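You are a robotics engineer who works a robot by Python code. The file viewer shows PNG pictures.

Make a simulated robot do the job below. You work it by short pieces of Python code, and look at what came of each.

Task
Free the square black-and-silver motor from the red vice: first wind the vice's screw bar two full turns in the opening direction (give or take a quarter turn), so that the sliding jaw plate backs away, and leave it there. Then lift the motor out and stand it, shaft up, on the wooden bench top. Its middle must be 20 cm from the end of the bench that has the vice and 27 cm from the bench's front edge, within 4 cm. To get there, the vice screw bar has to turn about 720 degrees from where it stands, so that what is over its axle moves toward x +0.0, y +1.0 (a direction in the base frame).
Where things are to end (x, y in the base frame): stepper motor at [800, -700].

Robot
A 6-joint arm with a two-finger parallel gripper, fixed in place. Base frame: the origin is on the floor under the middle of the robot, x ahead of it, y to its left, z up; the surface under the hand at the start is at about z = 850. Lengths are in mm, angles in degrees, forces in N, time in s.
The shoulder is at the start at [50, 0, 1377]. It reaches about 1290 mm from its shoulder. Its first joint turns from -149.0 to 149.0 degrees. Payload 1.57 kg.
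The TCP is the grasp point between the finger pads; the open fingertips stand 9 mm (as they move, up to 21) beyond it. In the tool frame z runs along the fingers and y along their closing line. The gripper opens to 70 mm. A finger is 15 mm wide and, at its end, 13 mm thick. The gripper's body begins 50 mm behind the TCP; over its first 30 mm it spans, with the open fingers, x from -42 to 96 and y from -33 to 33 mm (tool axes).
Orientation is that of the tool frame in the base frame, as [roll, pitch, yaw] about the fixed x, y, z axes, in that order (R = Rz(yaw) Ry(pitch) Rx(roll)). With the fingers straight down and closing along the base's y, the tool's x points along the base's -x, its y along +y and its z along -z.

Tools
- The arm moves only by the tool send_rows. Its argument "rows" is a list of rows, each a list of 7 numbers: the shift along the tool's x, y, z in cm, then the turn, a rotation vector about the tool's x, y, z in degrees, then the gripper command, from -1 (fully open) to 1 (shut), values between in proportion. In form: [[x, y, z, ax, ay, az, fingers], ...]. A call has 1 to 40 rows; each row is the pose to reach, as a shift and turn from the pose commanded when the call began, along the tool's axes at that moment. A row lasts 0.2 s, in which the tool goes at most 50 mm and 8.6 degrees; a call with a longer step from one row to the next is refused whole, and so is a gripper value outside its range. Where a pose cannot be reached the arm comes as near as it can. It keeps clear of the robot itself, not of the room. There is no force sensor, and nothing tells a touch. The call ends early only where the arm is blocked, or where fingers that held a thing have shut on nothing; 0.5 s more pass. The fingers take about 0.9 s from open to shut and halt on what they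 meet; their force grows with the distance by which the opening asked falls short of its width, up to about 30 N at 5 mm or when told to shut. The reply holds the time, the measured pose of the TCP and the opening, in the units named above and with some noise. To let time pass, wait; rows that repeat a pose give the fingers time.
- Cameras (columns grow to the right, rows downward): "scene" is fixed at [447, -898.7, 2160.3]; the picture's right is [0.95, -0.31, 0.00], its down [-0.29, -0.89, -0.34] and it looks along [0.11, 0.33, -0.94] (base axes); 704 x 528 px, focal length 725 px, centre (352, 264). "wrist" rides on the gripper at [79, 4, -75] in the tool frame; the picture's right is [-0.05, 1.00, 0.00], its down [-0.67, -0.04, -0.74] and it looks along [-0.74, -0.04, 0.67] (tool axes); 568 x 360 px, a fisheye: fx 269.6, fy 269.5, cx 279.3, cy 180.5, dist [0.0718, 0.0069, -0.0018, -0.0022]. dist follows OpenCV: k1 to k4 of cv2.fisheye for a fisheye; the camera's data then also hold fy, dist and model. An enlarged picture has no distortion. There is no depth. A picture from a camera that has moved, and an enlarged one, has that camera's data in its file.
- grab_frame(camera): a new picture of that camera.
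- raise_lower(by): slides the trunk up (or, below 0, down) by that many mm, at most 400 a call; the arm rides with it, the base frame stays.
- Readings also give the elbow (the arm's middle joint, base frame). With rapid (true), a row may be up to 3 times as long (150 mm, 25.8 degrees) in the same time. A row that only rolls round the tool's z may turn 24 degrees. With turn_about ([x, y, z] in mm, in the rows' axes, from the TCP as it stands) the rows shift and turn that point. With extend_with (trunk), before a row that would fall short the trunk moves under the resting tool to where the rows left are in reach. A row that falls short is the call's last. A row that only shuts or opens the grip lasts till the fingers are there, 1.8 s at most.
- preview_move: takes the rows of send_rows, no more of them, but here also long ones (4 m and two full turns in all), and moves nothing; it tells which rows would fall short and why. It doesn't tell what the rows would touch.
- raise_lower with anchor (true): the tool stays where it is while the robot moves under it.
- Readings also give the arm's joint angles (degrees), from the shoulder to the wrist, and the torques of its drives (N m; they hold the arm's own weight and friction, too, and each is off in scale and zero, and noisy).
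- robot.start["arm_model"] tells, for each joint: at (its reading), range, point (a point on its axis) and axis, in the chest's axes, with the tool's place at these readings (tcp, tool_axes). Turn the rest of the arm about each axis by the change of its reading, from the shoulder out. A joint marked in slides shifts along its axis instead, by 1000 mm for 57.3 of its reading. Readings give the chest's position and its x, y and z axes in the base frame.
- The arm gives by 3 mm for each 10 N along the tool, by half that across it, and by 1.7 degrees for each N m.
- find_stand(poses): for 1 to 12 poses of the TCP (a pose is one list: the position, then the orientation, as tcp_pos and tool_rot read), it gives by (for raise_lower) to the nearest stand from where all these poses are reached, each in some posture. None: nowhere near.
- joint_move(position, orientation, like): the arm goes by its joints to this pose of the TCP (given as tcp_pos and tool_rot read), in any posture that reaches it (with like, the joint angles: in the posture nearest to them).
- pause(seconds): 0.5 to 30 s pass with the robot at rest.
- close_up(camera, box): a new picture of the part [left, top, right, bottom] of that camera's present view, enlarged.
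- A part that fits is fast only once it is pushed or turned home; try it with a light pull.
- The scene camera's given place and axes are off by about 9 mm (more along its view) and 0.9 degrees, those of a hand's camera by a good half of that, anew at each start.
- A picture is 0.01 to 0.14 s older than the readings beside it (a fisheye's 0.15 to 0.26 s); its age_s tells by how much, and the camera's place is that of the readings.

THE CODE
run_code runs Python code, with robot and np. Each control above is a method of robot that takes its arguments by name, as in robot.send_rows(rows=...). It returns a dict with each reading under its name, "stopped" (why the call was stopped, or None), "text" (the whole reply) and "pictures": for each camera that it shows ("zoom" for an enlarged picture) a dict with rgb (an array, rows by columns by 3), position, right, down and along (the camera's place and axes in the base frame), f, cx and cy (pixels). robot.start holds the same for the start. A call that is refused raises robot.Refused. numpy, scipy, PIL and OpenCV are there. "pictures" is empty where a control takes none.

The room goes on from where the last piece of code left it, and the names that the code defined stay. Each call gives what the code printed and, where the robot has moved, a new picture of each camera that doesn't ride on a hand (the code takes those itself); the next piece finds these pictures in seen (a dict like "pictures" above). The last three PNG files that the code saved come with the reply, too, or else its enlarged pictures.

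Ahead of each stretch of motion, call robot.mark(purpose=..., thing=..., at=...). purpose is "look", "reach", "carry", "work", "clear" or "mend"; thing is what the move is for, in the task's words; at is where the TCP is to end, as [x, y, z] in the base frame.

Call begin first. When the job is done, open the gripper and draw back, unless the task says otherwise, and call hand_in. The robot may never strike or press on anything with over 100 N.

Request:
begin()

```text
The code runs in /workdir/runs/start0.
t: 0.0
tcp_pos: [627.8, -322.0, 1190.1]
tool_rot: [180.0, -0.1, 180.0]
width: 69.4
joint angles: [29.1, 0.0, 5.4, 4.9, 0.0, -90.0, -29.1]
joint torques: [0.11, -0.07, -0.32, -0.01, 0.0, -0.01, 0.0]
elbow: [539.7, -273.1, 1377.4]
trunk travel left (down, up): [-872.0, 98.0]
chest position: [0.2, -0.6, 1376.8]
chest axes: [[1.0, 0.0, -0.0001], [0.0, 1.0, 0.0], [0.0001, 0.0, 1.0]]
at 0 s; pictures: scene
```

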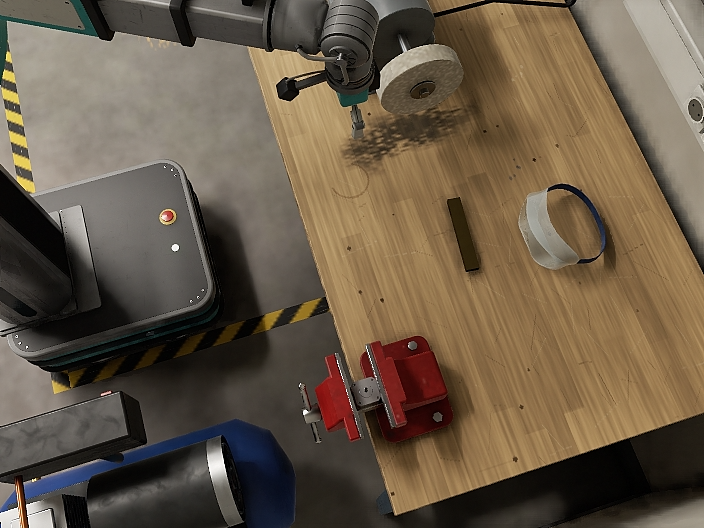

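```python
import json
print(robot.start.keys())
print(robot.start['text'])
print(robot.start['arm_model'])
p=robot.start['pictures']['scene']
print({k:v for k,v in p.items() if k!='rgb'})
z=robot.close_up(camera='scene',box=[285,325,465,460])
print({k:v for k,v in z['pictures']['zoom'].items() if k!='rgb'}, z['pictures']['zoom']['rgb'].shape)
z2=robot.close_up(camera='scene',box=[285,360,400,450])
w=robot.grab_frame(camera='wrist')
from PIL import Image
Image.fromarray(z['pictures']['zoom']['rgb']).save('z1.png')
Image.fromarray(z2['pictures']['zoom']['rgb']).save('z2.png')
Image.fromarray(w['pictures']['wrist']['rgb']).save('w.png')
print({k:v for k,v in w['pictures']['wrist'].items() if k!='rgb'})
```

```text
dict_keys(['stopped', 'text', 't', 'tcp_pos', 'tool_rot', 'width', 'joint angles', 'joint torques', 'elbow', 'trunk travel left (down, up)', 'chest position', 'chest axes', 'pictures', 'arm_model'])
t: 0.0
tcp_pos: [627.8, -322.0, 1190.1]
tool_rot: [180.0, -0.1, 180.0]
width: 69.4
joint angles: [29.1, 0.0, 5.4, 4.9, 0.0, -90.0, -29.1]
joint torques: [0.11, -0.07, -0.32, -0.01, 0.0, -0.01, 0.0]
elbow: [539.7, -273.1, 1377.4]
trunk travel left (down, up): [-872.0, 98.0]
chest position: [0.2, -0.6, 1376.8]
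chest axes: [[1.0, 0.0, -0.0001], [0.0, 1.0, 0.0], [0.0001, 0.0, 1.0]]
{'at': [29.13, 0.0, 5.42, 4.94, 0.0, -90.0, -29.12], 'range': [[-147.0, 147.0], [0.0, 0.0], [0.0, 18.0], [0.0, 18.0], [-164.0, 164.0], [-115.0, 115.0], [-172.0, 172.0]], 'point': [[49.9, 0.0, -109.8], [49.9, 0.0, 0.2], [447.0, -221.3, 0.2], [539.8, -272.9, 0.2], [539.8, -272.9, 0.2], [627.1, -321.6, 0.2], [627.1, -321.6, -64.8]], 'axis': [[0.0001, 0.0, -1.0], [0.0, 0.0, 0.0], [0.8736, -0.4867, 0.0001], [0.8736, -0.4867, 0.0001], [0.8736, -0.4867, 0.0001], [-0.4867, -0.8736, 0.0001], [0.0, -0.0001, -1.0]], 'slides': [False, False, True, True, False, False, False], 'tcp': [627.1, -321.6, -185.9], 'tool_axes': [[-1.0, 0.0, 0.0], [0.0, 1.0, -0.0001], [0.0, -0.0001, -1.0]]}
{'position': array([ 447. , -898.7, 2160.3]), 'right': array([ 0.9517, -0.307 ,  0.    ]), 'down': array([-0.2882, -0.8933, -0.3449]), 'along': array([ 0.1059,  0.3283, -0.9386]), 'f': 725.3, 'cx': 352.0, 'cy': 264.0, 'age_s': 0.051}
{'position': array([ 447. , -898.7, 2160.3]), 'right': array([ 0.9517, -0.307 ,  0.    ]), 'down': array([-0.2882, -0.8933, -0.3449]), 'along': array([ 0.1059,  0.3283, -0.9386]), 'f': 2836.9, 'cx': 262.0, 'cy': -238.6, 'age_s': 0.051} (528, 704, 3)
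{'position': array([ 547.8, -318.1, 1265.5]), 'right': array([5.380e-02, 9.986e-01, 9.000e-04]), 'down': array([ 0.6669, -0.0366,  0.7442]), 'along': array([ 0.7431, -0.0395, -0.6679]), 'f': 269.6, 'cx': 279.3, 'cy': 180.5, 'fy': 269.5, 'dist': array([ 0.0718,  0.0069, -0.0018, -0.0022]), 'model': 'fisheye', 'age_s': 0.247}
at 0 s; pictures: z1.png, z2.png, w.png
```

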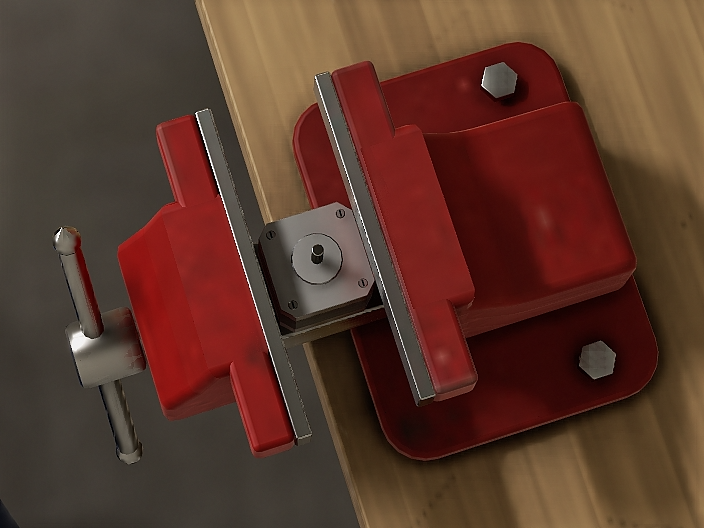

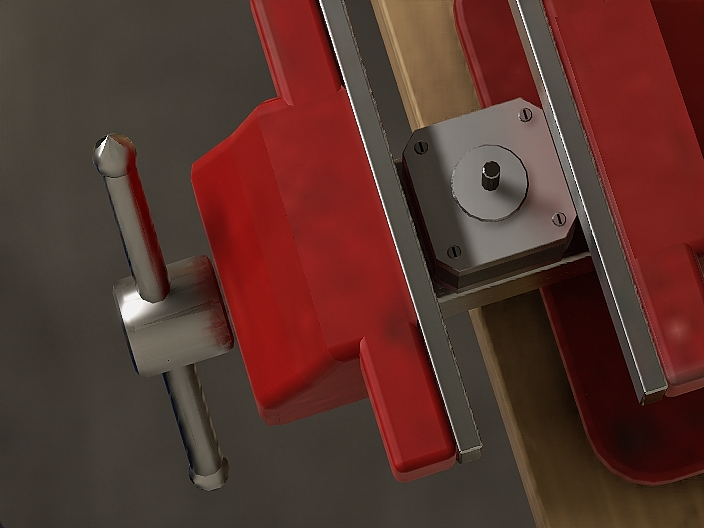

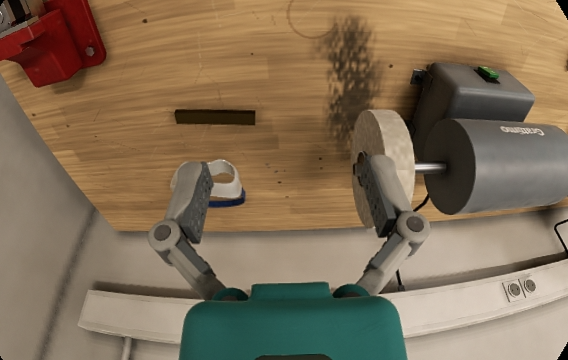

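```python
import cv2
from scipy.spatial.transform import Rotation as Rot
np.set_printoptions(precision=2,suppress=True)
def ray(p,u,v):
    if p.get('model')=='fisheye':
        K=np.array([[p['f'],0,p['cx']],[0,p['fy'],p['cy']],[0,0,1]])
        x,y=cv2.fisheye.undistortPoints(np.array([[[u,v]]],float),K,np.array(p['dist']))[0,0]
    else:
        x=(u-p['cx'])/p['f']; y=(v-p['cy'])/p.get('fy',p['f'])
    d=np.array(p['along'])+x*np.array(p['right'])+y*np.array(p['down'])
    return np.array(p['position'],float),d/np.linalg.norm(d)
def at(p,u,v,val,ax=2):
    o,d=ray(p,u,v); return o+d*(val-o[ax])/d[ax]
def proj(p,P):
    q=np.array(P,float)-p['position']; x,y,z=q@p['right'],q@p['down'],q@p['along']
    if p.get('model')=='fisheye':
        r=np.hypot(x,y); th=np.arctan2(r,z); k=p['dist']
        td=th*(1+k[0]*th**2+k[1]*th**4+k[2]*th**6+k[3]*th**8)
        return np.array([p['cx']+p['f']*td*x/r,p['cy']+p['fy']*td*y/r])
    return np.array([p['cx']+p['f']*x/z,p['cy']+p.get('fy',p['f'])*y/z])
def tri(*obs):
    A=np.zeros((3,3));b=np.zeros(3);rs=[]
    for p,u,v in obs:
        o,d=ray(p,u,v);M=np.eye(3)-np.outer(d,d);A+=M;b+=M@o;rs.append((o,M))
    P=np.linalg.solve(A,b);return P,[round(float(np.linalg.norm(M@(P-o))),1) for o,M in rs]
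S0=p;Z1=z['pictures']['zoom'];Z2=z2['pictures']['zoom'];W0=w['pictures']['wrist']
for uv in [(394,514),(704,412),(249,50),(330,305),(570,10),(704,290)]:
    print('bench',uv,at(S0,*uv,850))
for zz in (950,970,990):
    c=[at(Z2,*uv,zz) for uv in [(420.5,148),(525,115),(559,218),(454,252)]]
    print(zz,np.mean(c,0),[round(np.linalg.norm(c[i]-c[i-1]),1) for i in range(4)])
for zz in (880,900,920): print('hub',at(Z2,162,322,zz))
print('bolt',tri((Z1,499,79),(W0,90,51)))
for zz in (400,600,700,800):
    print(zz,[at(S0,*uv,zz) for uv in [(122,392),(135,432),(0,425),(215,437),(240,520),(290,460)]])
a=robot.close_up(camera='scene',box=[0,330,300,528])['pictures']['zoom']
b=robot.close_up(camera='scene',box=[260,20,420,150])['pictures']['zoom']
c=robot.close_up(camera='wrist',box=[0,0,130,100])['pictures']['zoom']
ZA,ZB,ZC=a,b,c
for n,i in zip('abc',(a,b,c)): Image.fromarray(i['rgb']).save(n+'.png')
print(proj(ZB,robot.start['tcp_pos']))
```

```text
bench (394, 514) [ 523.42 -895.46  850.  ]
bench (704, 412) [1107.97 -902.56  850.  ]
bench (249, 50) [534.34  96.3  850.  ]
bench (330, 305) [ 530.07 -506.04  850.  ]
bench (570, 10) [1236.68  -19.32  850.  ]
bench (704, 290) [1215.08 -695.76  850.  ]
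950 [ 536.26 -697.92  950.  ] [np.float64(31.0), np.float64(31.4), np.float64(30.9), np.float64(31.4)]
970 [ 534.79 -701.24  970.  ] [np.float64(30.5), np.float64(30.9), np.float64(30.4), np.float64(30.8)]
990 [ 533.31 -704.56  990.  ] [np.float64(30.0), np.float64(30.4), np.float64(29.9), np.float64(30.3)]
hub [ 435.59 -695.7   880.  ]
hub [ 435.77 -698.87  900.  ]
hub [ 435.95 -702.04  920.  ]
bolt (array([ 651.39, -631.23,  872.3 ]), [2.5, 2.5])
400 [array([  12.41, -426.68,  400.  ]), array([  22.53, -530.15,  400.  ]), array([-281.2 , -414.91,  400.  ]), array([ 201.1 , -600.02,  400.  ]), array([ 209.96, -798.41,  400.  ]), array([ 356.01, -705.67,  400.  ])]
600 [array([  61.78, -480.31,  600.  ]), array([  70.76, -572.03,  600.  ]), array([-198.46, -469.88,  600.  ]), array([ 229.04, -633.95,  600.  ]), array([ 236.89, -809.81,  600.  ]), array([ 366.35, -727.6 ,  600.  ])]
700 [array([  86.47, -507.12,  700.  ]), array([  94.87, -592.96,  700.  ]), array([-157.09, -497.36,  700.  ]), array([ 243.01, -650.92,  700.  ]), array([ 250.36, -815.5 ,  700.  ]), array([ 371.52, -738.57,  700.  ])]
800 [array([ 111.16, -533.94,  800.  ]), array([ 118.99, -613.9 ,  800.  ]), array([-115.73, -524.84,  800.  ]), array([ 256.98, -667.89,  800.  ]), array([ 263.82, -821.2 ,  800.  ]), array([ 376.69, -749.53,  800.  ])]
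[387.59 378.56]
at 0 s; pictures: a.png, b.png, c.png
```

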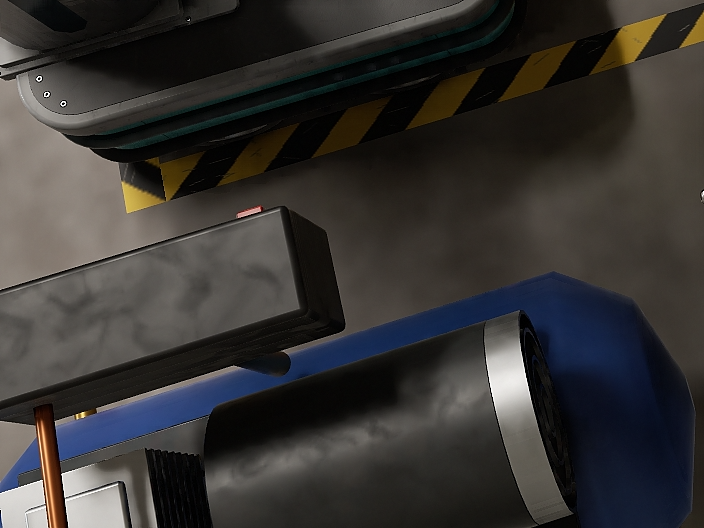

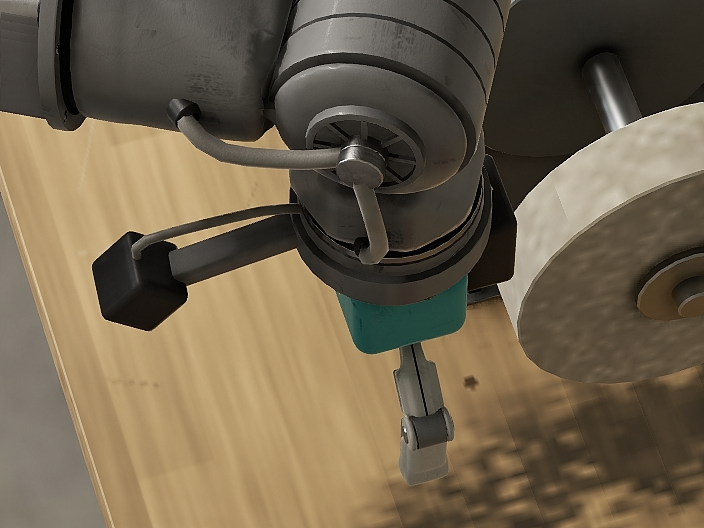

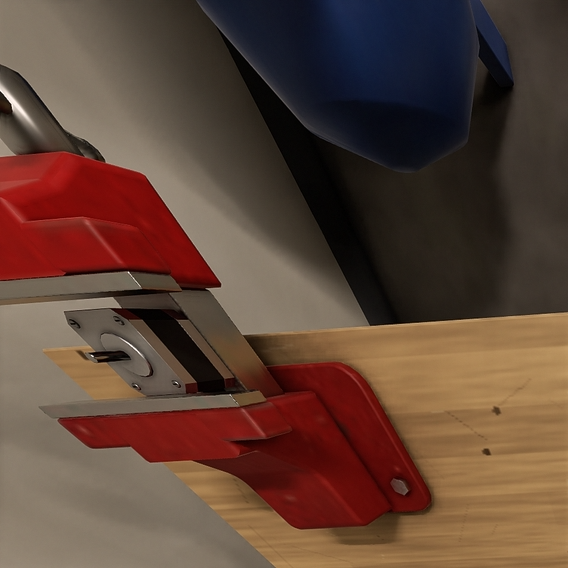

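```python
print({k:v for k,v in ZC.items() if k!='rgb'})
ims=[]
for i,box in enumerate([[0,0,200,60],[0,0,120,20],[0,0,300,20]]):
    try:
        c=robot.close_up(camera='wrist',box=box)['pictures']['zoom'];ims.append(c)
        print({k:v for k,v in c.items() if k!='rgb'})
        Image.fromarray(c['rgb']).save(f'c{i}.png')
    except Exception as e: print(e)
```

```text
{'position': array([ 547.8, -318.1, 1265.5]), 'right': array([0.05, 1.  , 0.  ]), 'down': array([ 0.67, -0.04,  0.74]), 'along': array([ 0.74, -0.04, -0.67]), 'f': 313.6, 'cx': 672.3, 'cy': 672.3, 'age_s': 0.247}
{'position': array([ 547.8, -318.1, 1265.5]), 'right': array([0.05, 1.  , 0.  ]), 'down': array([ 0.67, -0.04,  0.74]), 'along': array([ 0.74, -0.04, -0.67]), 'f': 311.0, 'cx': 666.7, 'cy': 666.7, 'age_s': 0.247}
{'position': array([ 547.8, -318.1, 1265.5]), 'right': array([0.05, 1.  , 0.  ]), 'down': array([ 0.67, -0.04,  0.74]), 'along': array([ 0.74, -0.04, -0.67]), 'f': 400.5, 'cx': 858.7, 'cy': 858.7, 'age_s': 0.247}
{'position': array([ 547.8, -318.1, 1265.5]), 'right': array([0.05, 1.  , 0.  ]), 'down': array([ 0.67, -0.04,  0.74]), 'along': array([ 0.74, -0.04, -0.67]), 'f': 254.5, 'cx': 545.5, 'cy': 545.5, 'age_s': 0.247}
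at 0 s; pictures: c0.png, c1.png, c2.png
```

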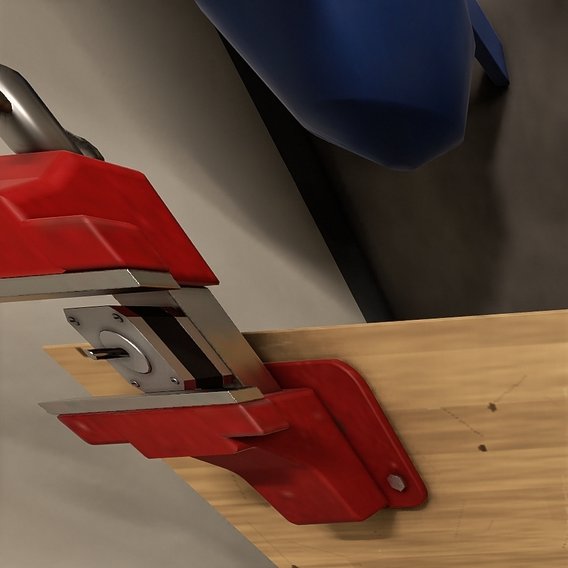

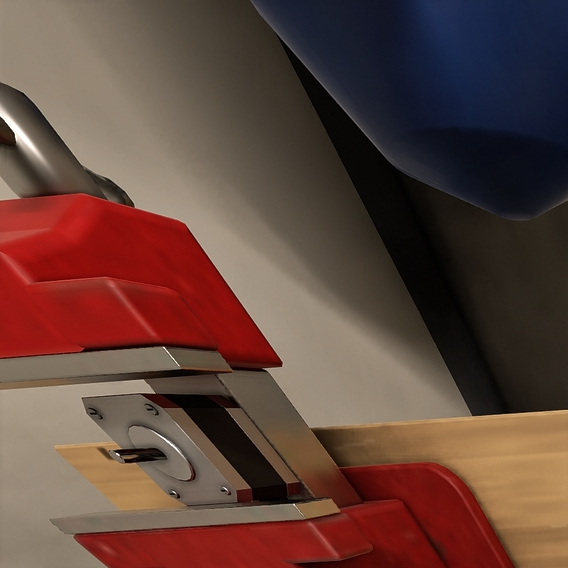

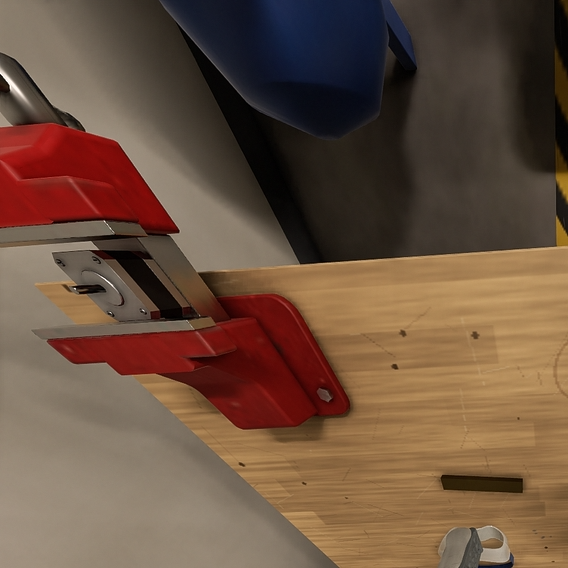

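```python
C1=ims[1];C2=ims[2]
pairs={'scr -x+y':((Z2,420.5,148),(C1,152,409)),'scr +x+y':((Z2,525,115),(C1,225,490)),'scr +x-y':((Z2,559,218),(C1,175,493)),'scr -x-y':((Z2,454,252),(C1,95,413)),
'shaft':((Z2,491,169),(C1,114,455)),
'bolt':((Z1,499,79),(ZC,400,486)),
'bench corner':((S0,394,514),(C1,55,445)),
'dot1':((S0,382,300),(C2,394.5,366.5)),'dot2':((S0,360,291),(C2,403,333)),'dot3':((S0,349,248),(C2,475,335)),
'fix jaw +y':((Z1,315,74),(C1,295,503)),'fix jaw -y':((Z1,418,400),(C1,49,519)),
'tank tip':((ZA,694,410),(ZC,413,171))}
for k,v in pairs.items(): print(k,*tri(*v))
print(at(ZC,510,87,0))
for zz in (860,880,900,920,940,960): print(zz,at(Z2,115,157,zz),at(Z2,208,473,zz),at(Z2,163,320,zz), proj(C1,at(Z2,208,473,zz)),proj(C1,at(Z2,163,320,zz)))
```

```text
scr -x+y [ 523.68 -683.17  952.98] [3.3, 3.3]
scr +x+y [ 554.84 -683.2   953.33] [3.1, 3.1]
scr +x-y [ 554.62 -713.95  953.04] [3.0, 3.0]
scr -x-y [ 523.48 -714.17  953.39] [3.2, 3.2]
shaft [ 538.94 -698.57  974.67] [2.9, 2.9]
bolt [ 651.43 -631.23  872.31] [2.6, 2.6]
bench corner [ 527.85 -895.77  850.72] [4.5, 4.5]
dot1 [ 628.72 -527.53  853.78] [2.7, 2.7]
dot2 [ 594.67 -498.58  855.49] [2.7, 2.7]
dot3 [ 601.41 -409.25  856.26] [2.7, 2.7]
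fix jaw +y [ 561.41 -626.62  974.66] [2.8, 2.8]
fix jaw -y [ 559.51 -770.07  975.09] [3.6, 3.6]
tank tip [ 353.9  -739.63  293.51] [1.8, 1.8]
[ 222.13 -618.28    0.  ]
860 [ 436.12 -640.16  860.  ] [ 435.63 -739.52  860.  ] [ 435.87 -692.05  860.  ] [ 20.46 150.1 ] [107.27 141.06]
880 [ 436.29 -644.14  880.  ] [ 435.8  -741.97  880.  ] [ 436.04 -695.22  880.  ] [-42.24 133.03] [ 48.6  123.36]
900 [ 436.46 -648.11  900.  ] [ 435.98 -744.42  900.  ] [ 436.22 -698.4   900.  ] [-114.2   113.43] [-18.8  103.02]
920 [ 436.62 -652.09  920.  ] [ 436.15 -746.87  920.  ] [ 436.39 -701.58  920.  ] [-197.63   90.71] [-97.03  79.42]
940 [ 436.79 -656.07  940.  ] [ 436.33 -749.31  940.  ] [ 436.56 -704.76  940.  ] [-295.51   64.06] [-188.92   51.69]
960 [ 436.96 -660.04  960.  ] [ 436.5  -751.76  960.  ] [ 436.73 -707.94  960.  ] [-411.96   32.34] [-298.41   18.65]
at 0 s; pictures: none, as the robot has not moved
```

```python
def dist_axis(p,u,v,y,z):
    o,d=ray(p,u,v); n=np.cross([1,0,0],d); n/=np.linalg.norm(n); return (np.array([0,y,z])-o)@n
print('tank r',dist_axis(ZA,550,272,-740,293),dist_axis(ZA,400,323,-740,293),dist_axis(ZC,198,0,-740,293),dist_axis(ZC,473,50,-740,293))
for zz in (520,560,600,640,680): print(zz,'comp motor r',dist_axis(ZA,500,316,-740,zz), at(ZA,523,311,zz),at(ZA,575,514,zz))
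R0=np.diag([-1.,1,-1])
def Rp(th): return Rot.from_euler('y',-th,degrees=True).as_matrix()@R0
cmdP=np.array(robot.start['tcp_pos'],float); cmdR=Rot.from_euler('xyz',robot.start['tool_rot'],degrees=True).as_matrix()
def mkrows(path):
    rows=[]
    for P,R,g in path:
        rows.append([*(cmdR.T@(np.array(P)-cmdP)/10),*Rot.from_matrix(cmdR.T@R).as_rotvec(degrees=True),float(g)])
    return [[float(x) for x in r] for r in rows]
r=robot.preview_move(rows=mkrows([([450,-550,1080],Rp(45),1),([370,-690,930],Rp(80),1),([428,-697,928],Rp(80),1),([428,-657,888],Rp(80),1),([428,-697,848],Rp(80),1),([428,-737,888],Rp(80),1),([539,-699,1020],Rp(0),1),([539,-699,935],Rp(0),1),([800,-700,880],Rp(0),1)]))
print(r['text'])
a=robot.close_up(camera='scene',box=[150,415,300,528])['pictures']['zoom'];Image.fromarray(a['rgb']).save('a.png')
Z3=robot.close_up(camera='scene',box=[265,372,375,454])['pictures']['zoom'];Image.fromarray(Z3['rgb']).resize((1408,1056),Image.LANCZOS).save('b.png')
```

```text
tank r -183.7065734144056 -180.8428592433226 176.03736917312867 -143.67954884094598
520 comp motor r -117.88007457349337 [ 235.29 -622.61  520.  ] [ 235.31 -812.47  520.  ]
560 comp motor r -111.18996580246805 [ 240.45 -629.34  560.  ] [ 240.47 -814.57  560.  ]
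600 comp motor r -104.49985703144274 [ 245.62 -636.08  600.  ] [ 245.63 -816.68  600.  ]
640 comp motor r -97.80974826041742 [ 250.78 -642.81  640.  ] [ 250.8  -818.78  640.  ]
680 comp motor r -91.11963948939211 [ 255.94 -649.54  680.  ] [ 255.96 -820.88  680.  ]
would fall short: row 1, 2, 3, 4, 5, 6, 7, 8, 9 (row 1: the arm can't take that pose from this posture; short by 305.0 mm and 45.0 degrees; no clear posture reaches the last pose from here; with extend_with the robot looks for a place from which the rows are in reach)
at 0 s; pictures: scene, a.png, b.png
```

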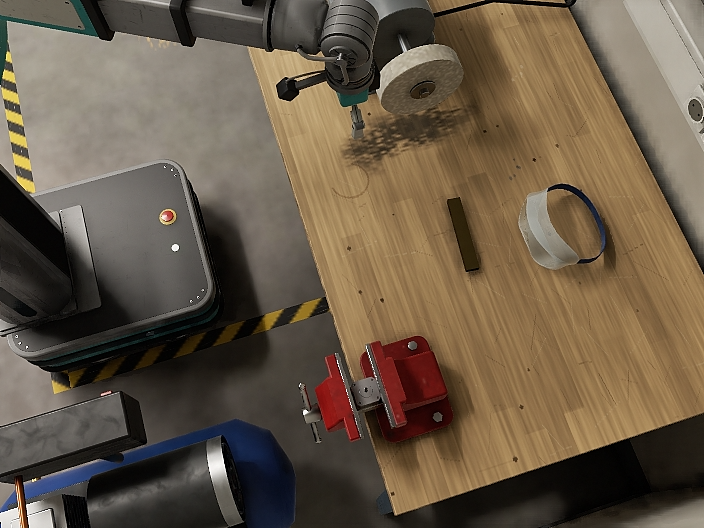

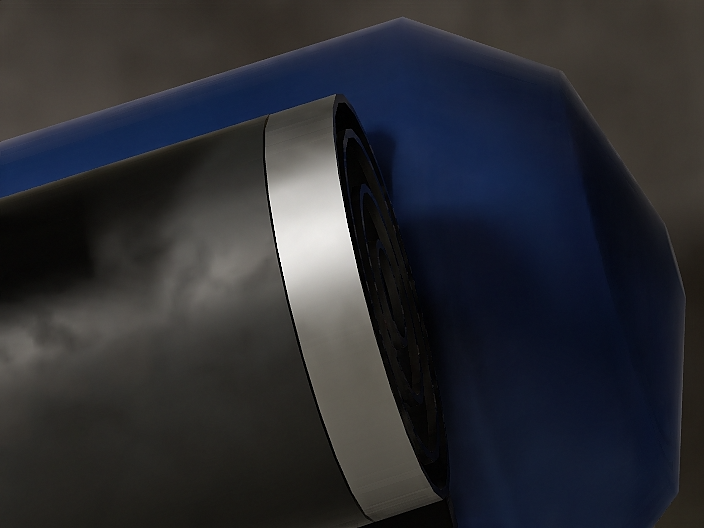

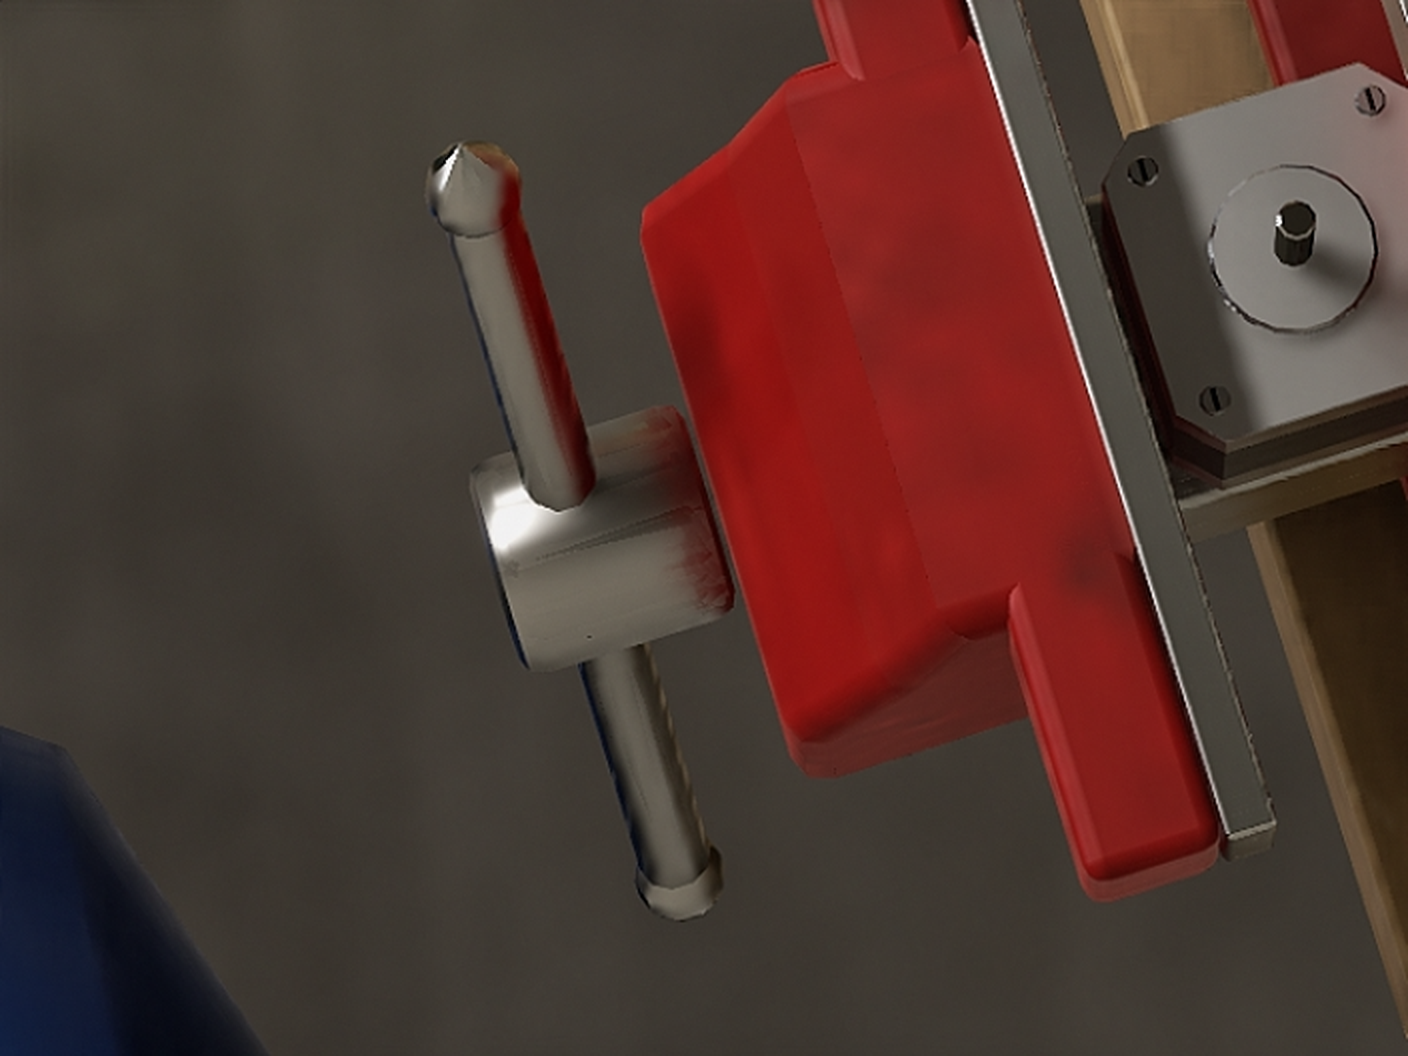

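```python
for dz in (-20,-40,-60,-80,-100,-150,-200,-300,40,60,90):
    r=robot.preview_move(rows=mkrows([(cmdP+[0,0,dz],Rp(0),-1)])); print(dz,r['text'])
def tcp_for(wx,wy,wz,R): return np.array([wx,wy,wz])+186.5*R[:,2]
for th in (20,45,80):
    r=robot.preview_move(rows=mkrows([(tcp_for(300,-600,1377,Rp(th)),Rp(th),-1)])); print(th,r['text'])
print(r.keys())
def eul(R): return [float(x) for x in Rot.from_matrix(R).as_euler('xyz',degrees=True)]
print(robot.find_stand(poses=[[428,-697,928,*eul(Rp(80))],[428,-697,848,*eul(Rp(80))]])['text'])
print(robot.find_stand(poses=[[428,-697,888,*eul(Rp(80))]])['text'])
```

```text
-20 would fall short: row 1 (row 1: the arm can't take that pose from this posture; short by 20.0 mm and 0.0 degrees; no clear posture reaches the last pose from here; with extend_with the robot looks for a place from which the rows are in reach)
-40 would fall short: row 1 (row 1: the arm can't take that pose from this posture; short by 39.0 mm and 0.0 degrees; no clear posture reaches the last pose from here; with extend_with the robot looks for a place from which the rows are in reach)
-60 would fall short: row 1 (row 1: the arm can't take that pose from this posture; short by 60.0 mm and 0.0 degrees; no clear posture reaches the last pose from here; with extend_with the robot looks for a place from which the rows are in reach)
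-80 would fall short: row 1 (row 1: the arm can't take that pose from this posture; short by 79.0 mm and 0.0 degrees; no clear posture reaches the last pose from here; with extend_with the robot looks for a place from which the rows are in reach)
-100 would fall short: row 1 (row 1: the arm can't take that pose from this posture; short by 100.0 mm and 0.0 degrees; the last pose is in reach with the trunk moved by -100.0 mm; with extend_with the robot looks for a place from which the rows are in reach)
-150 would fall short: row 1 (row 1: the arm can't take that pose from this posture; short by 150.0 mm and 0.0 degrees; the last pose is in reach with the trunk moved by -150.0 mm; with extend_with the robot looks for a place from which the rows are in reach)
-200 would fall short: row 1 (row 1: the arm can't take that pose from this posture; short by 199.0 mm and 0.0 degrees; the last pose is in reach with the trunk moved by -200.0 mm; with extend_with the robot looks for a place from which the rows are in reach)
-300 would fall short: row 1 (row 1: the arm can't take that pose from this posture; short by 299.0 mm and 0.0 degrees; the last pose is in reach with the trunk moved by -300.0 mm; with extend_with the robot looks for a place from which the rows are in reach)
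40 would fall short: row 1 (row 1: the arm can't take that pose from this posture; short by 41.0 mm and 0.0 degrees; no clear posture reaches the last pose from here; with extend_with the robot looks for a place from which the rows are in reach)
60 would fall short: row 1 (row 1: the arm can't take that pose from this posture; short by 60.0 mm and 0.0 degrees; no clear posture reaches the last pose from here; with extend_with the robot looks for a place from which the rows are in reach)
90 would fall short: row 1 (row 1: the arm can't take that pose from this posture; short by 91.0 mm and 0.0 degrees; no clear posture reaches the last pose from here; with extend_with the robot looks for a place from which the rows are in reach)
20 would fall short: row 1 (row 1: the arm can't take that pose from this posture; short by 312.0 mm and 16.0 degrees; another posture of the arm reaches the last pose; with extend_with the robot looks for a place from which the rows are in reach)
45 would fall short: row 1 (row 1: the arm can't take that pose from this posture; short by 332.0 mm and 44.0 degrees; another posture of the arm reaches the last pose; with extend_with the robot looks for a place from which the rows are in reach)
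80 would fall short: row 1 (row 1: the arm can't take that pose from this posture; short by 347.0 mm and 79.0 degrees; another posture of the arm reaches the last pose; with extend_with the robot looks for a place from which the rows are in reach)
dict_keys(['stopped', 'text', 'would fall short', 'pictures'])
by: None
by: None
at 0 s; pictures: scene
```

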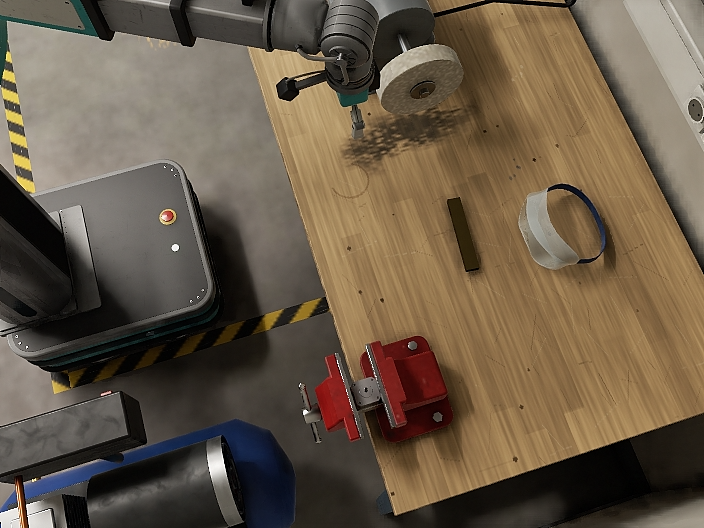

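```python
from scipy.spatial.transform import Slerp
L=186.1
cmdP=np.array([627.3,-321.8,1190.8]);cmdR=R0.copy()
Rs=np.array([[0,0,1],[1,0,0],[0,1,0]],float)
def Rdir(d):
    d=np.array(d,float);d/=np.linalg.norm(d);ax=np.cross([1,0,0],d);s=np.linalg.norm(ax)
    return Rs if s<1e-9 else Rot.from_rotvec(ax/s*np.arctan2(s,d[0])).as_matrix()@Rs
def cone(al,ph):
    al,ph=np.radians([al,ph]);return Rdir([np.cos(al),np.sin(al)*np.sin(ph),np.sin(al)*np.cos(ph)])
def wristc(): return cmdP-L*cmdR[:,2]
def ease(n,a=0.25):
    t=(np.arange(n*50)+.5)/(n*50);v=np.minimum(1,np.minimum(t,1-t)/a);v=np.sin(v*np.pi/2);s=np.cumsum(v);return (s/s[-1])[49::50]
def wpath(Wxy,R,g0,g1,n):
    W0_=wristc();W1=np.array([Wxy[0],Wxy[1],W0_[2]]);sl=Slerp([0,1],Rot.from_matrix([cmdR,R]));out=[]
    for s in ease(n):
        Rr=sl(min(s,1)).as_matrix();out.append((W0_+(W1-W0_)*s+L*Rr[:,2],Rr,g0+(g1-g0)*min(s,1)))
    return out
def go(path,**k):
    global cmdP,cmdR,last
    last=robot.send_rows(rows=mkrows(path),**k)
    cmdP=np.array(path[-1][0],float);cmdR=path[-1][1].copy()
    print(last['text']);print('cmd',cmdP,np.array(eul(cmdR)));return last
def lift(by):
    global cmdP,last
    last=robot.raise_lower(by=float(by));cmdP=cmdP+[0,0,by];print(last['text']);print('cmd',cmdP);return last
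path=wpath([185,-697],cone(11.7,-10),-1,1,22)
path=[(P,R,-1 if i<8 else 1) for i,(P,R,g) in enumerate(path)]
for P,R,g in path[::3]: print(P,R[:,2])
print(max(np.degrees(Rot.from_matrix(path[i][1].T@path[i+1][1]).magnitude()) for i in range(len(path)-1)))
print(robot.preview_move(rows=mkrows(path))['text'])
```

```text
[ 625.85 -322.8  1190.82] [ 0.01  0.01 -1.  ]
[ 607.78 -338.31 1195.23] [ 0.17  0.14 -0.98]
[ 581.98 -372.07 1216.57] [ 0.42  0.29 -0.86]
[ 552.91 -421.65 1253.5 ] [ 0.66  0.36 -0.66]
[ 514.84 -488.41 1300.78] [ 0.85  0.34 -0.41]
[ 462.91 -571.76 1351.92] [ 0.97  0.22 -0.13]
[ 399.45 -661.81 1396.84] [0.99 0.05 0.11]
[ 367.23 -703.55 1414.07] [ 0.98 -0.04  0.2 ]
7.11008346771351
every row is in reach
at 0 s; pictures: scene
```

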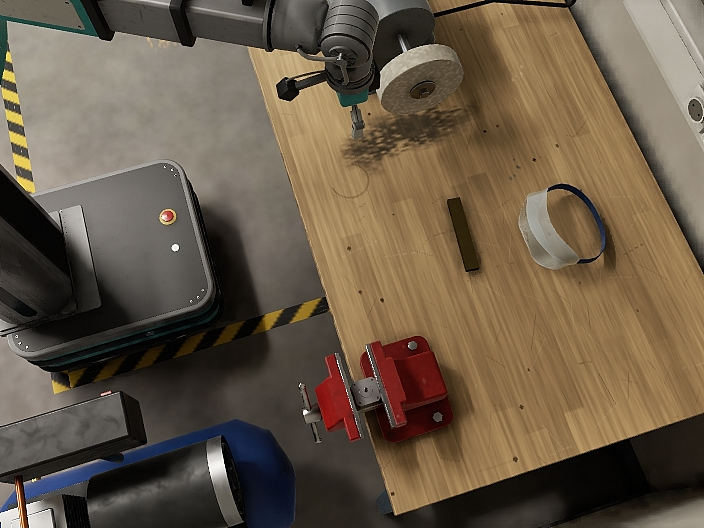

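```python
robot.mark(purpose='reach',thing='vice screw bar',at=[426,-704,926])
go(path)
if last['stopped'] is None and np.linalg.norm(np.array(last['tcp_pos'])-cmdP)<5:
    lift(-400)
W1=robot.grab_frame(camera='wrist')['pictures']['wrist']
def save(p,n,k=1):
    im=Image.fromarray(p['rgb']); 
    if k!=1: im=im.resize((im.width*k,im.height*k),Image.LANCZOS)
    im.save(n+'.png')
save(W1,'w',2)
print(proj(W1,[436,-697,888]))
```

```text
t: 4.9
tcp_pos: [366.3, -703.4, 1414.1]
tool_rot: [78.5, -0.2, 87.8]
width: 0.0
joint angles: [79.1, 0.0, 6.8, 6.3, 101.8, -77.1, -2.5]
joint torques: [-0.63, -0.06, -0.04, -0.09, 1.21, 0.03, -0.02]
elbow: [166.6, -597.1, 1376.2]
joints allow a turn about the tool's z of: [170.0, -170.0]
trunk travel left (down, up): [-872.0, 98.0]
chest position: [0.0, -0.6, 1377.0]
chest axes: [[1.0, 0.0, 0.0001], [0.0, 1.0, 0.0], [-0.0001, 0.0, 1.0]]
cmd [ 367.23 -703.55 1414.07] [78.48 -0.2  87.98]
t: 9.8
tcp_pos: [367.2, -702.1, 1013.3]
tool_rot: [78.4, -0.2, 87.8]
width: 0.0
joint angles: [79.1, 0.0, 6.8, 6.3, 101.9, -77.1, -2.5]
joint torques: [0.39, -0.06, -0.01, -0.15, 1.14, -0.06, 0.04]
elbow: [167.6, -598.3, 977.8]
trunk travel left (down, up): [-472.0, 498.0]
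chest position: [0.7, -0.7, 976.1]
chest axes: [[1.0, 0.0, 0.0], [0.0, 1.0, 0.0001], [0.0, -0.0001, 1.0]]
cmd [ 367.23 -703.55 1014.07]
[ 58.84 125.43]
at 10 s; pictures: scene, w.png
```

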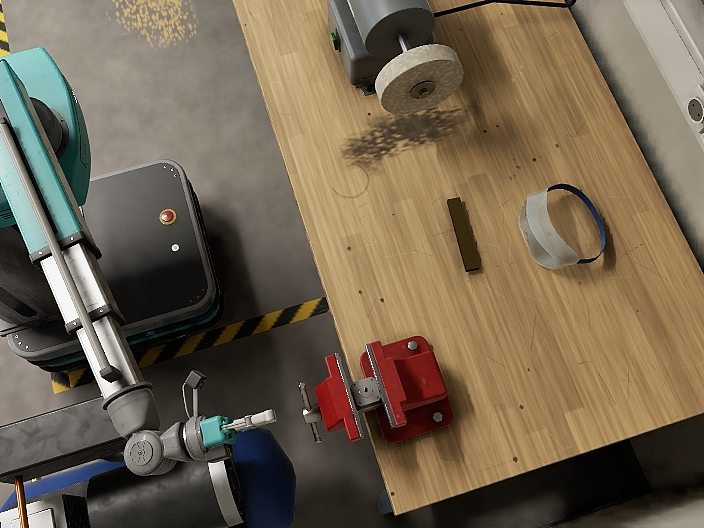

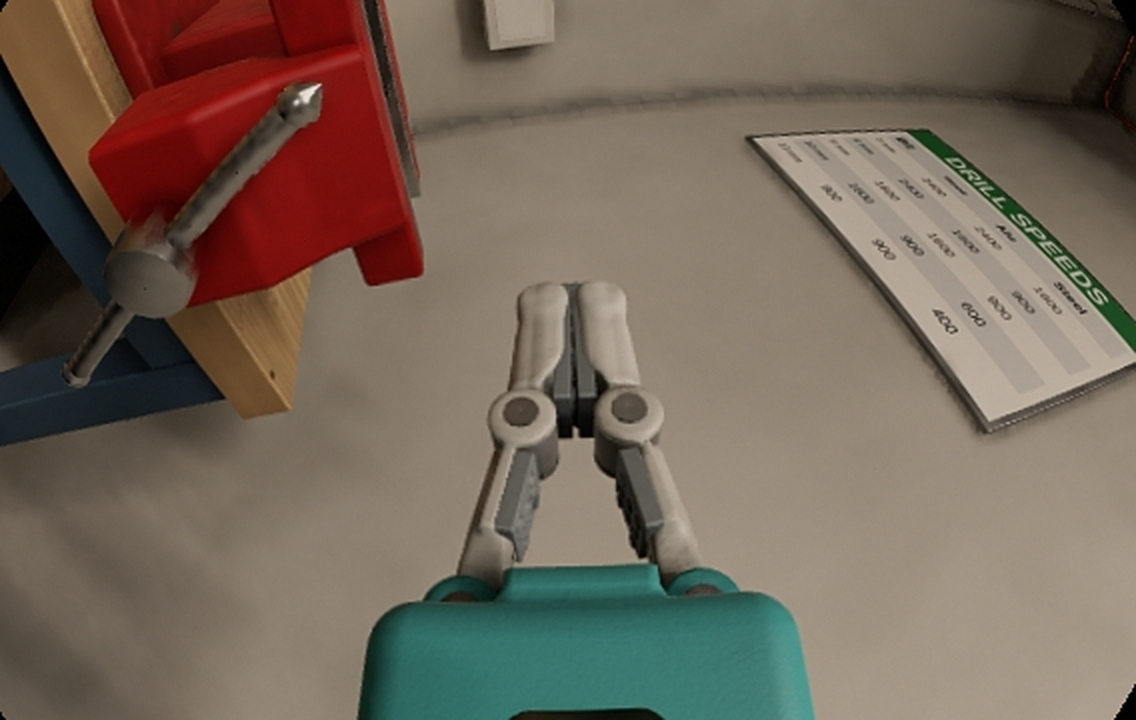

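```python
def cu(cam,box): return robot.close_up(camera=cam,box=box)['pictures']['zoom']
WA=cu('wrist',[25,30,190,200]);WB=cu('wrist',[230,120,345,235]);SA=cu('scene',[215,368,335,458])
save(WA,'a',2);save(WB,'b',1);save(SA,'c',2)
print({k:v for k,v in WA.items() if k!='rgb'})
Pm=np.array(last['tcp_pos']);Rm=Rot.from_euler('xyz',last['tool_rot'],degrees=True).as_matrix()
Pm1,Rm1=Pm,Rm
for t in ([7.5,0,21],[7.5,13,21],[7.5,-13,21],[-7.5,13,21],[7.5,0,0],[0,13,0]):
    print(t,proj(WB,Pm+Rm@t),2*proj(SA,Pm+Rm@t))
```

```text
{'position': array([ 296.4, -620.9, 1003.6]), 'right': array([-0.2 , -0.05,  0.98]), 'down': array([-0.75, -0.64, -0.19]), 'along': array([ 0.63, -0.77,  0.09]), 'f': 540.0, 'cx': 752.2, 'cy': 480.8, 'age_s': 0.246}
[7.5, 0, 21] [230.78  37.78] [717.2  503.78]
[7.5, 13, 21] [375.53  31.61] [688.49 494.56]
[7.5, -13, 21] [87.37 43.91] [745.3  512.81]
[-7.5, 13, 21] [372.07 156.85] [715.34 605.65]
[7.5, 0, 0] [228.58 199.34] [570.29 550.61]
[0, 13, 0] [390.26 258.83] [553.07 597.34]
at 10 s; pictures: a.png, b.png, c.png
```

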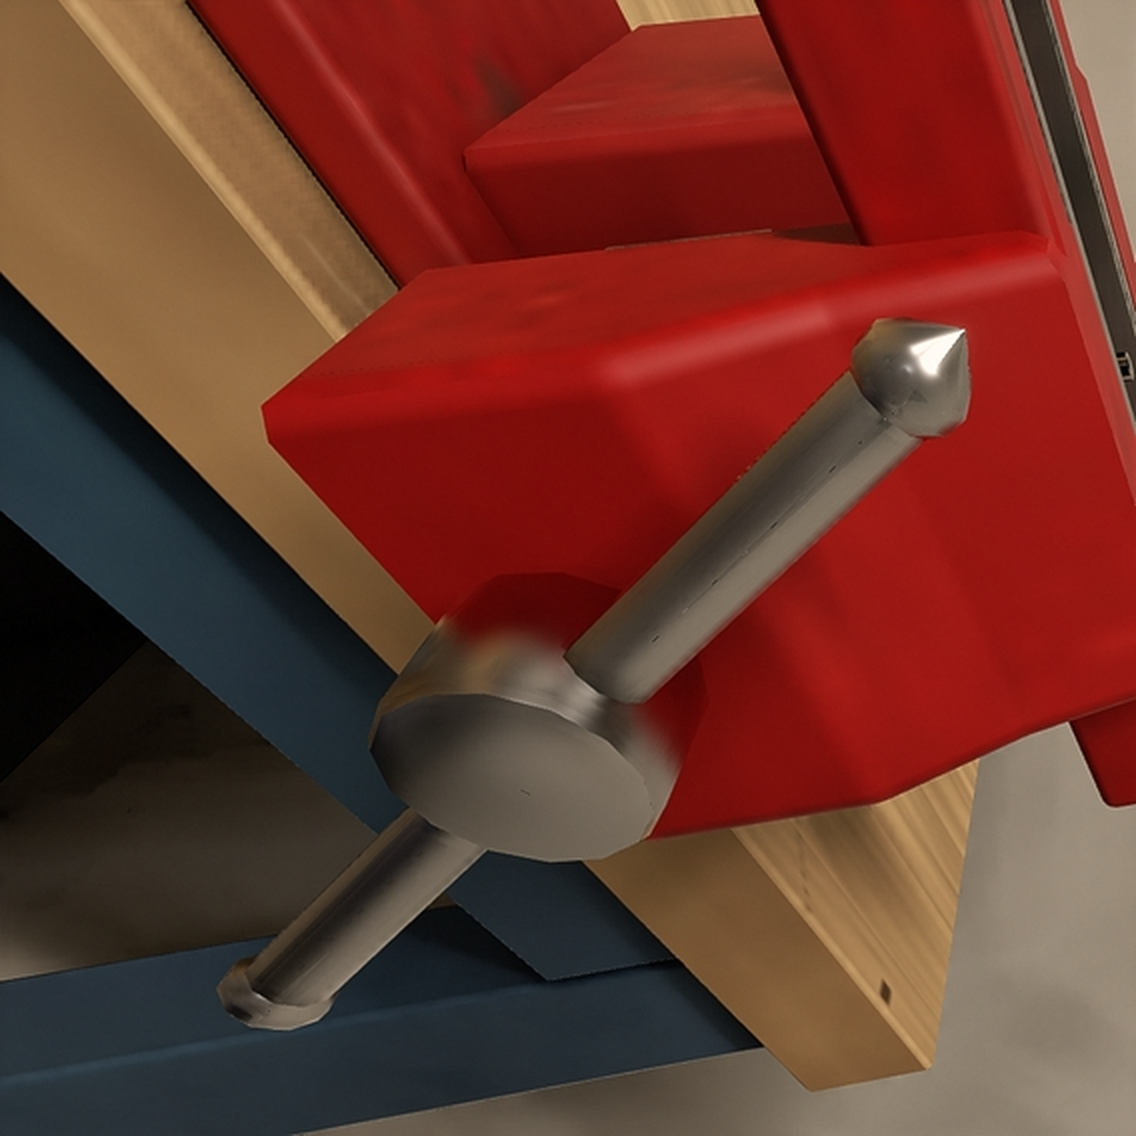

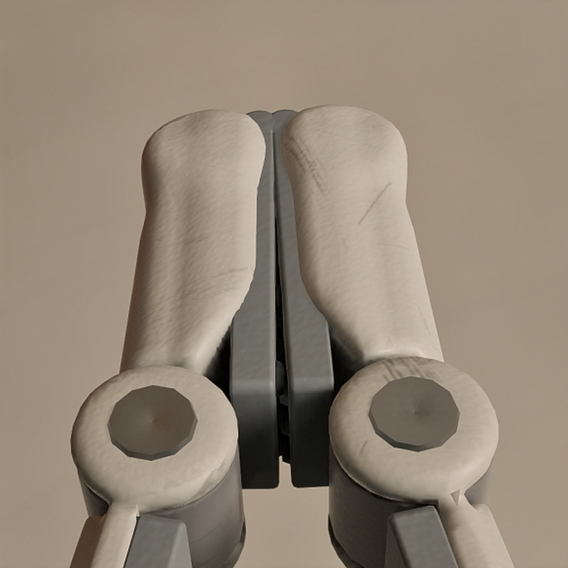

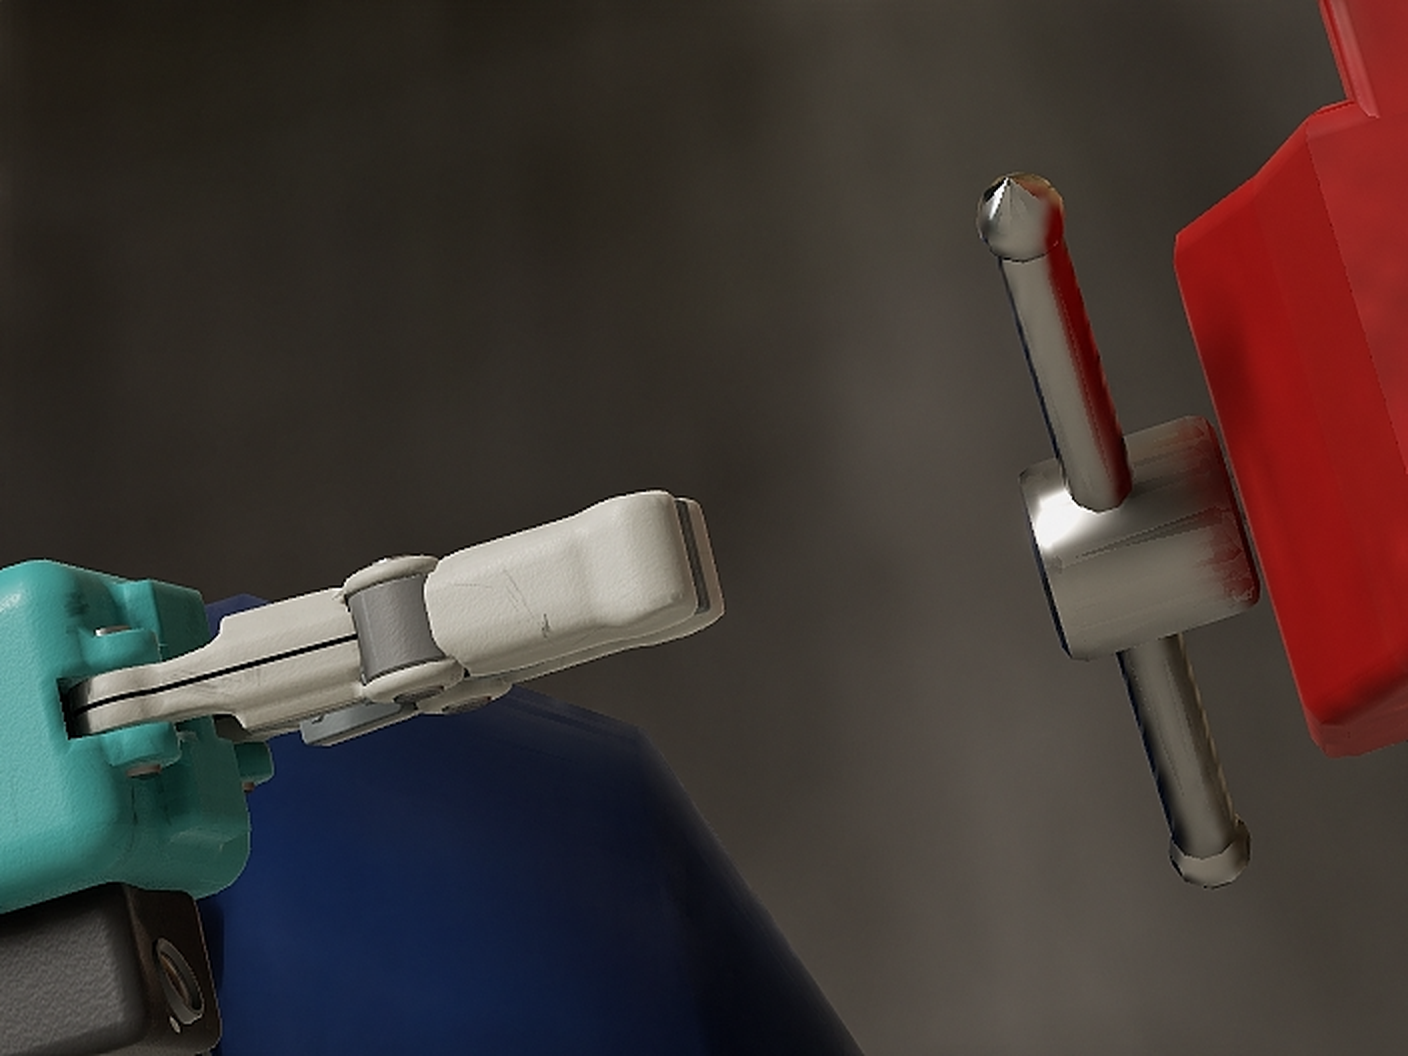

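```python
from scipy.optimize import least_squares
T0=(np.array(robot.start['tcp_pos']),Rot.from_euler('xyz',robot.start['tool_rot'],degrees=True).as_matrix());T1=(Pm1,Rm1)
def axes(p): return np.array([p['right'],p['down'],p['along']],float).T
camR=T0[1].T@axes(W0);camT=np.array([79.3,4,-75.3]);print(T0[1].T@(W0['position']-T0[0]),T1[1].T@(W1['position']-T1[0]))
def toolof(p):
    R=Rot.from_matrix(axes(p)@camR.T).as_matrix();return p['position']-R@camT,R
def corr(p,c):
    q=dict(p)
    if p['position'][2]>2000:
        A=Rot.from_rotvec(np.radians(c[3:6])).as_matrix()@axes(p);q['position']=p['position']+c[0:3]
    else:
        R=toolof(p)[1];A=Rot.from_rotvec(R@np.radians(c[9:12])).as_matrix()@axes(p);q['position']=p['position']+R@c[6:9]
    q['right'],q['down'],q['along']=A.T;return q
pts={k:list(v) for k,v in pairs.items() if k not in('tank tip',)}
pts['bench corner'].append((WA,466,534))
pts['knobtip']=[(WA,965/2,330/2),(SA,1008/2,177/2)]
pts['knob1']=[(WA,911/2,378/2),(SA,1020/2,217/2)]
pts['knob2']=[(WA,276/2,993/2),(SA,1210/2,848/2)]
pts['hubface']=[(WA,522/2,786/2),(SA,1045/2,568/2)]
names=list(pts)
def tp(T,v): return T[0]+T[1]@np.array(v,float)
def err(p,c,P,u,v,s=0.6):
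    o,d=ray(corr(p,c),u,v);e=P-o;return np.cross(d,e)/np.hypot(s,0.7*np.linalg.norm(e)/p['f'])
def res(x):
    c=x[:12];xk,yk,zk,zt,yo,zo=x[12:18];X=x[18:].reshape(-1,3);r=[c[0:3]/7,c[3:6]/0.6,c[6:9]/3.5,c[9:12]/0.35]
    for n,P in zip(names,X):
        for p,u,v in pts[n]: r.append(err(p,c,P,u,v))
        if n.startswith('dot'): r.append([(P[2]-850)/1.5])
        if n=='bench corner': r.append((P-[530,-900,850])/2.5)
    D=dict(zip(names,X))
    r+= [err(WB,c,tp(T1,[xk,-yk,zk]),152,423,.3),err(WB,c,tp(T1,[xk,yk,zk]),415,413,.3),
         err(SA,c,tp(T1,[xk,yk,zk]),388/2,558/2),err(SA,c,tp(T1,[-xk,yk,zk]),420/2,697/2),err(SA,c,tp(T1,[-xk,-yk,zk]),465/2,707/2),
         err(SA,c,tp(T1,[0,0,zt]),695/2,555/2),err(WB,c,tp(T1,[7.5,0,zt-1]),272,112,.8),
         err(W0,c,tp(T0,[xk,-yo,zo]),162,234,.4),err(W0,c,tp(T0,[xk,yo,zo]),414,224,.4),err(ZB,c,tp(T0,[0,-yo,zo]),428,430,1)]
    return np.concatenate([np.ravel(a) for a in r])
x0=np.concatenate([np.zeros(12),[9,10,-15,20,44,-25],np.ravel([tri(*pts[n])[0] for n in names])])
sol=least_squares(res,x0);CC=sol.x[:12]
print(CC,sol.x[12:18],sol.cost*2,len(sol.fun))
sd=np.sqrt(np.diag(np.linalg.inv(sol.jac.T@sol.jac)))
D=dict(zip(names,sol.x[18:].reshape(-1,3)))
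for (n,P),s in zip(D.items(),sd[18:].reshape(-1,3)): print(n,P,s)
b=D['knob1']-D['knob2'];print((D['knob1']+D['knob2'])/2,np.linalg.norm(b)/2,np.degrees(np.arctan2(b[1],b[2])))
SAc=corr(SA,CC);WAc=corr(WA,CC)
hz=D['hubface'][2]
print('hub inner',at(SAc,1236/2,505/2,hz),'hub dia',np.linalg.norm(at(SAc,1170/2,424/2,hz)-at(SAc,1228/2,615/2,hz)))
print('jaw face',at(SAc,1175/2,255/2,915),at(SAc,1305/2,715/2,915),tri((SAc,1310/2,722/2),(WAc,880/2,800/2)))
```

```text
[ 80.13   3.9  -75.26] [ 78.39   5.08 -74.36]
[ 1.13  6.54 -4.94 -0.38 -0.14  0.44  8.23 -4.48 -0.78 -0.47 -0.23 -0.43] [  9.43   9.69 -18.3   19.48  45.13 -29.24] 34.86236775684098 147
scr -x+y [ 522.66 -684.69  951.57] [0.94 0.77 1.63]
scr +x+y [ 553.78 -684.65  951.87] [0.93 0.8  1.6 ]
scr +x-y [ 553.88 -715.23  951.44] [0.95 0.83 1.63]
scr -x-y [ 522.77 -715.52  951.81] [0.97 0.79 1.66]
shaft [ 538.08 -699.88  973.34] [0.93 0.78 1.58]
bolt [ 650.5  -632.84  869.58] [1.12 1.01 2.08]
bench corner [ 529.39 -897.01  847.1 ] [1.09 1.3  1.16]
dot1 [ 627.13 -529.58  850.  ] [1.39 1.33 1.35]
dot2 [ 592.88 -500.93  850.35] [1.38 1.3  1.36]
dot3 [ 599.14 -411.21  850.06] [1.45 1.31 1.41]
fix jaw +y [ 559.88 -628.34  973.59] [0.89 0.78 1.52]
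fix jaw -y [ 558.85 -770.95  973.28] [1.01 0.92 1.65]
knobtip [ 438.97 -658.07  965.55] [1.06 0.65 0.8 ]
knob1 [ 438.99 -662.35  957.77] [1.06 0.65 0.83]
knob2 [ 439.19 -738.11  827.6 ] [1.12 0.87 1.51]
hubface [ 427.81 -700.3   893.65] [1.1  0.72 1.15]
[ 439.09 -700.23  892.69] 75.30317260343793 30.197969380029036
hub inner [ 457.18 -699.81  893.65] hub dia 29.160719415160038
jaw face [ 458.85 -665.8   915.  ] [ 457.95 -734.57  915.  ] (array([ 458.6 , -735.66,  917.06]), [0.4, 0.4])
at 10 s; pictures: none, as the robot has not moved
```

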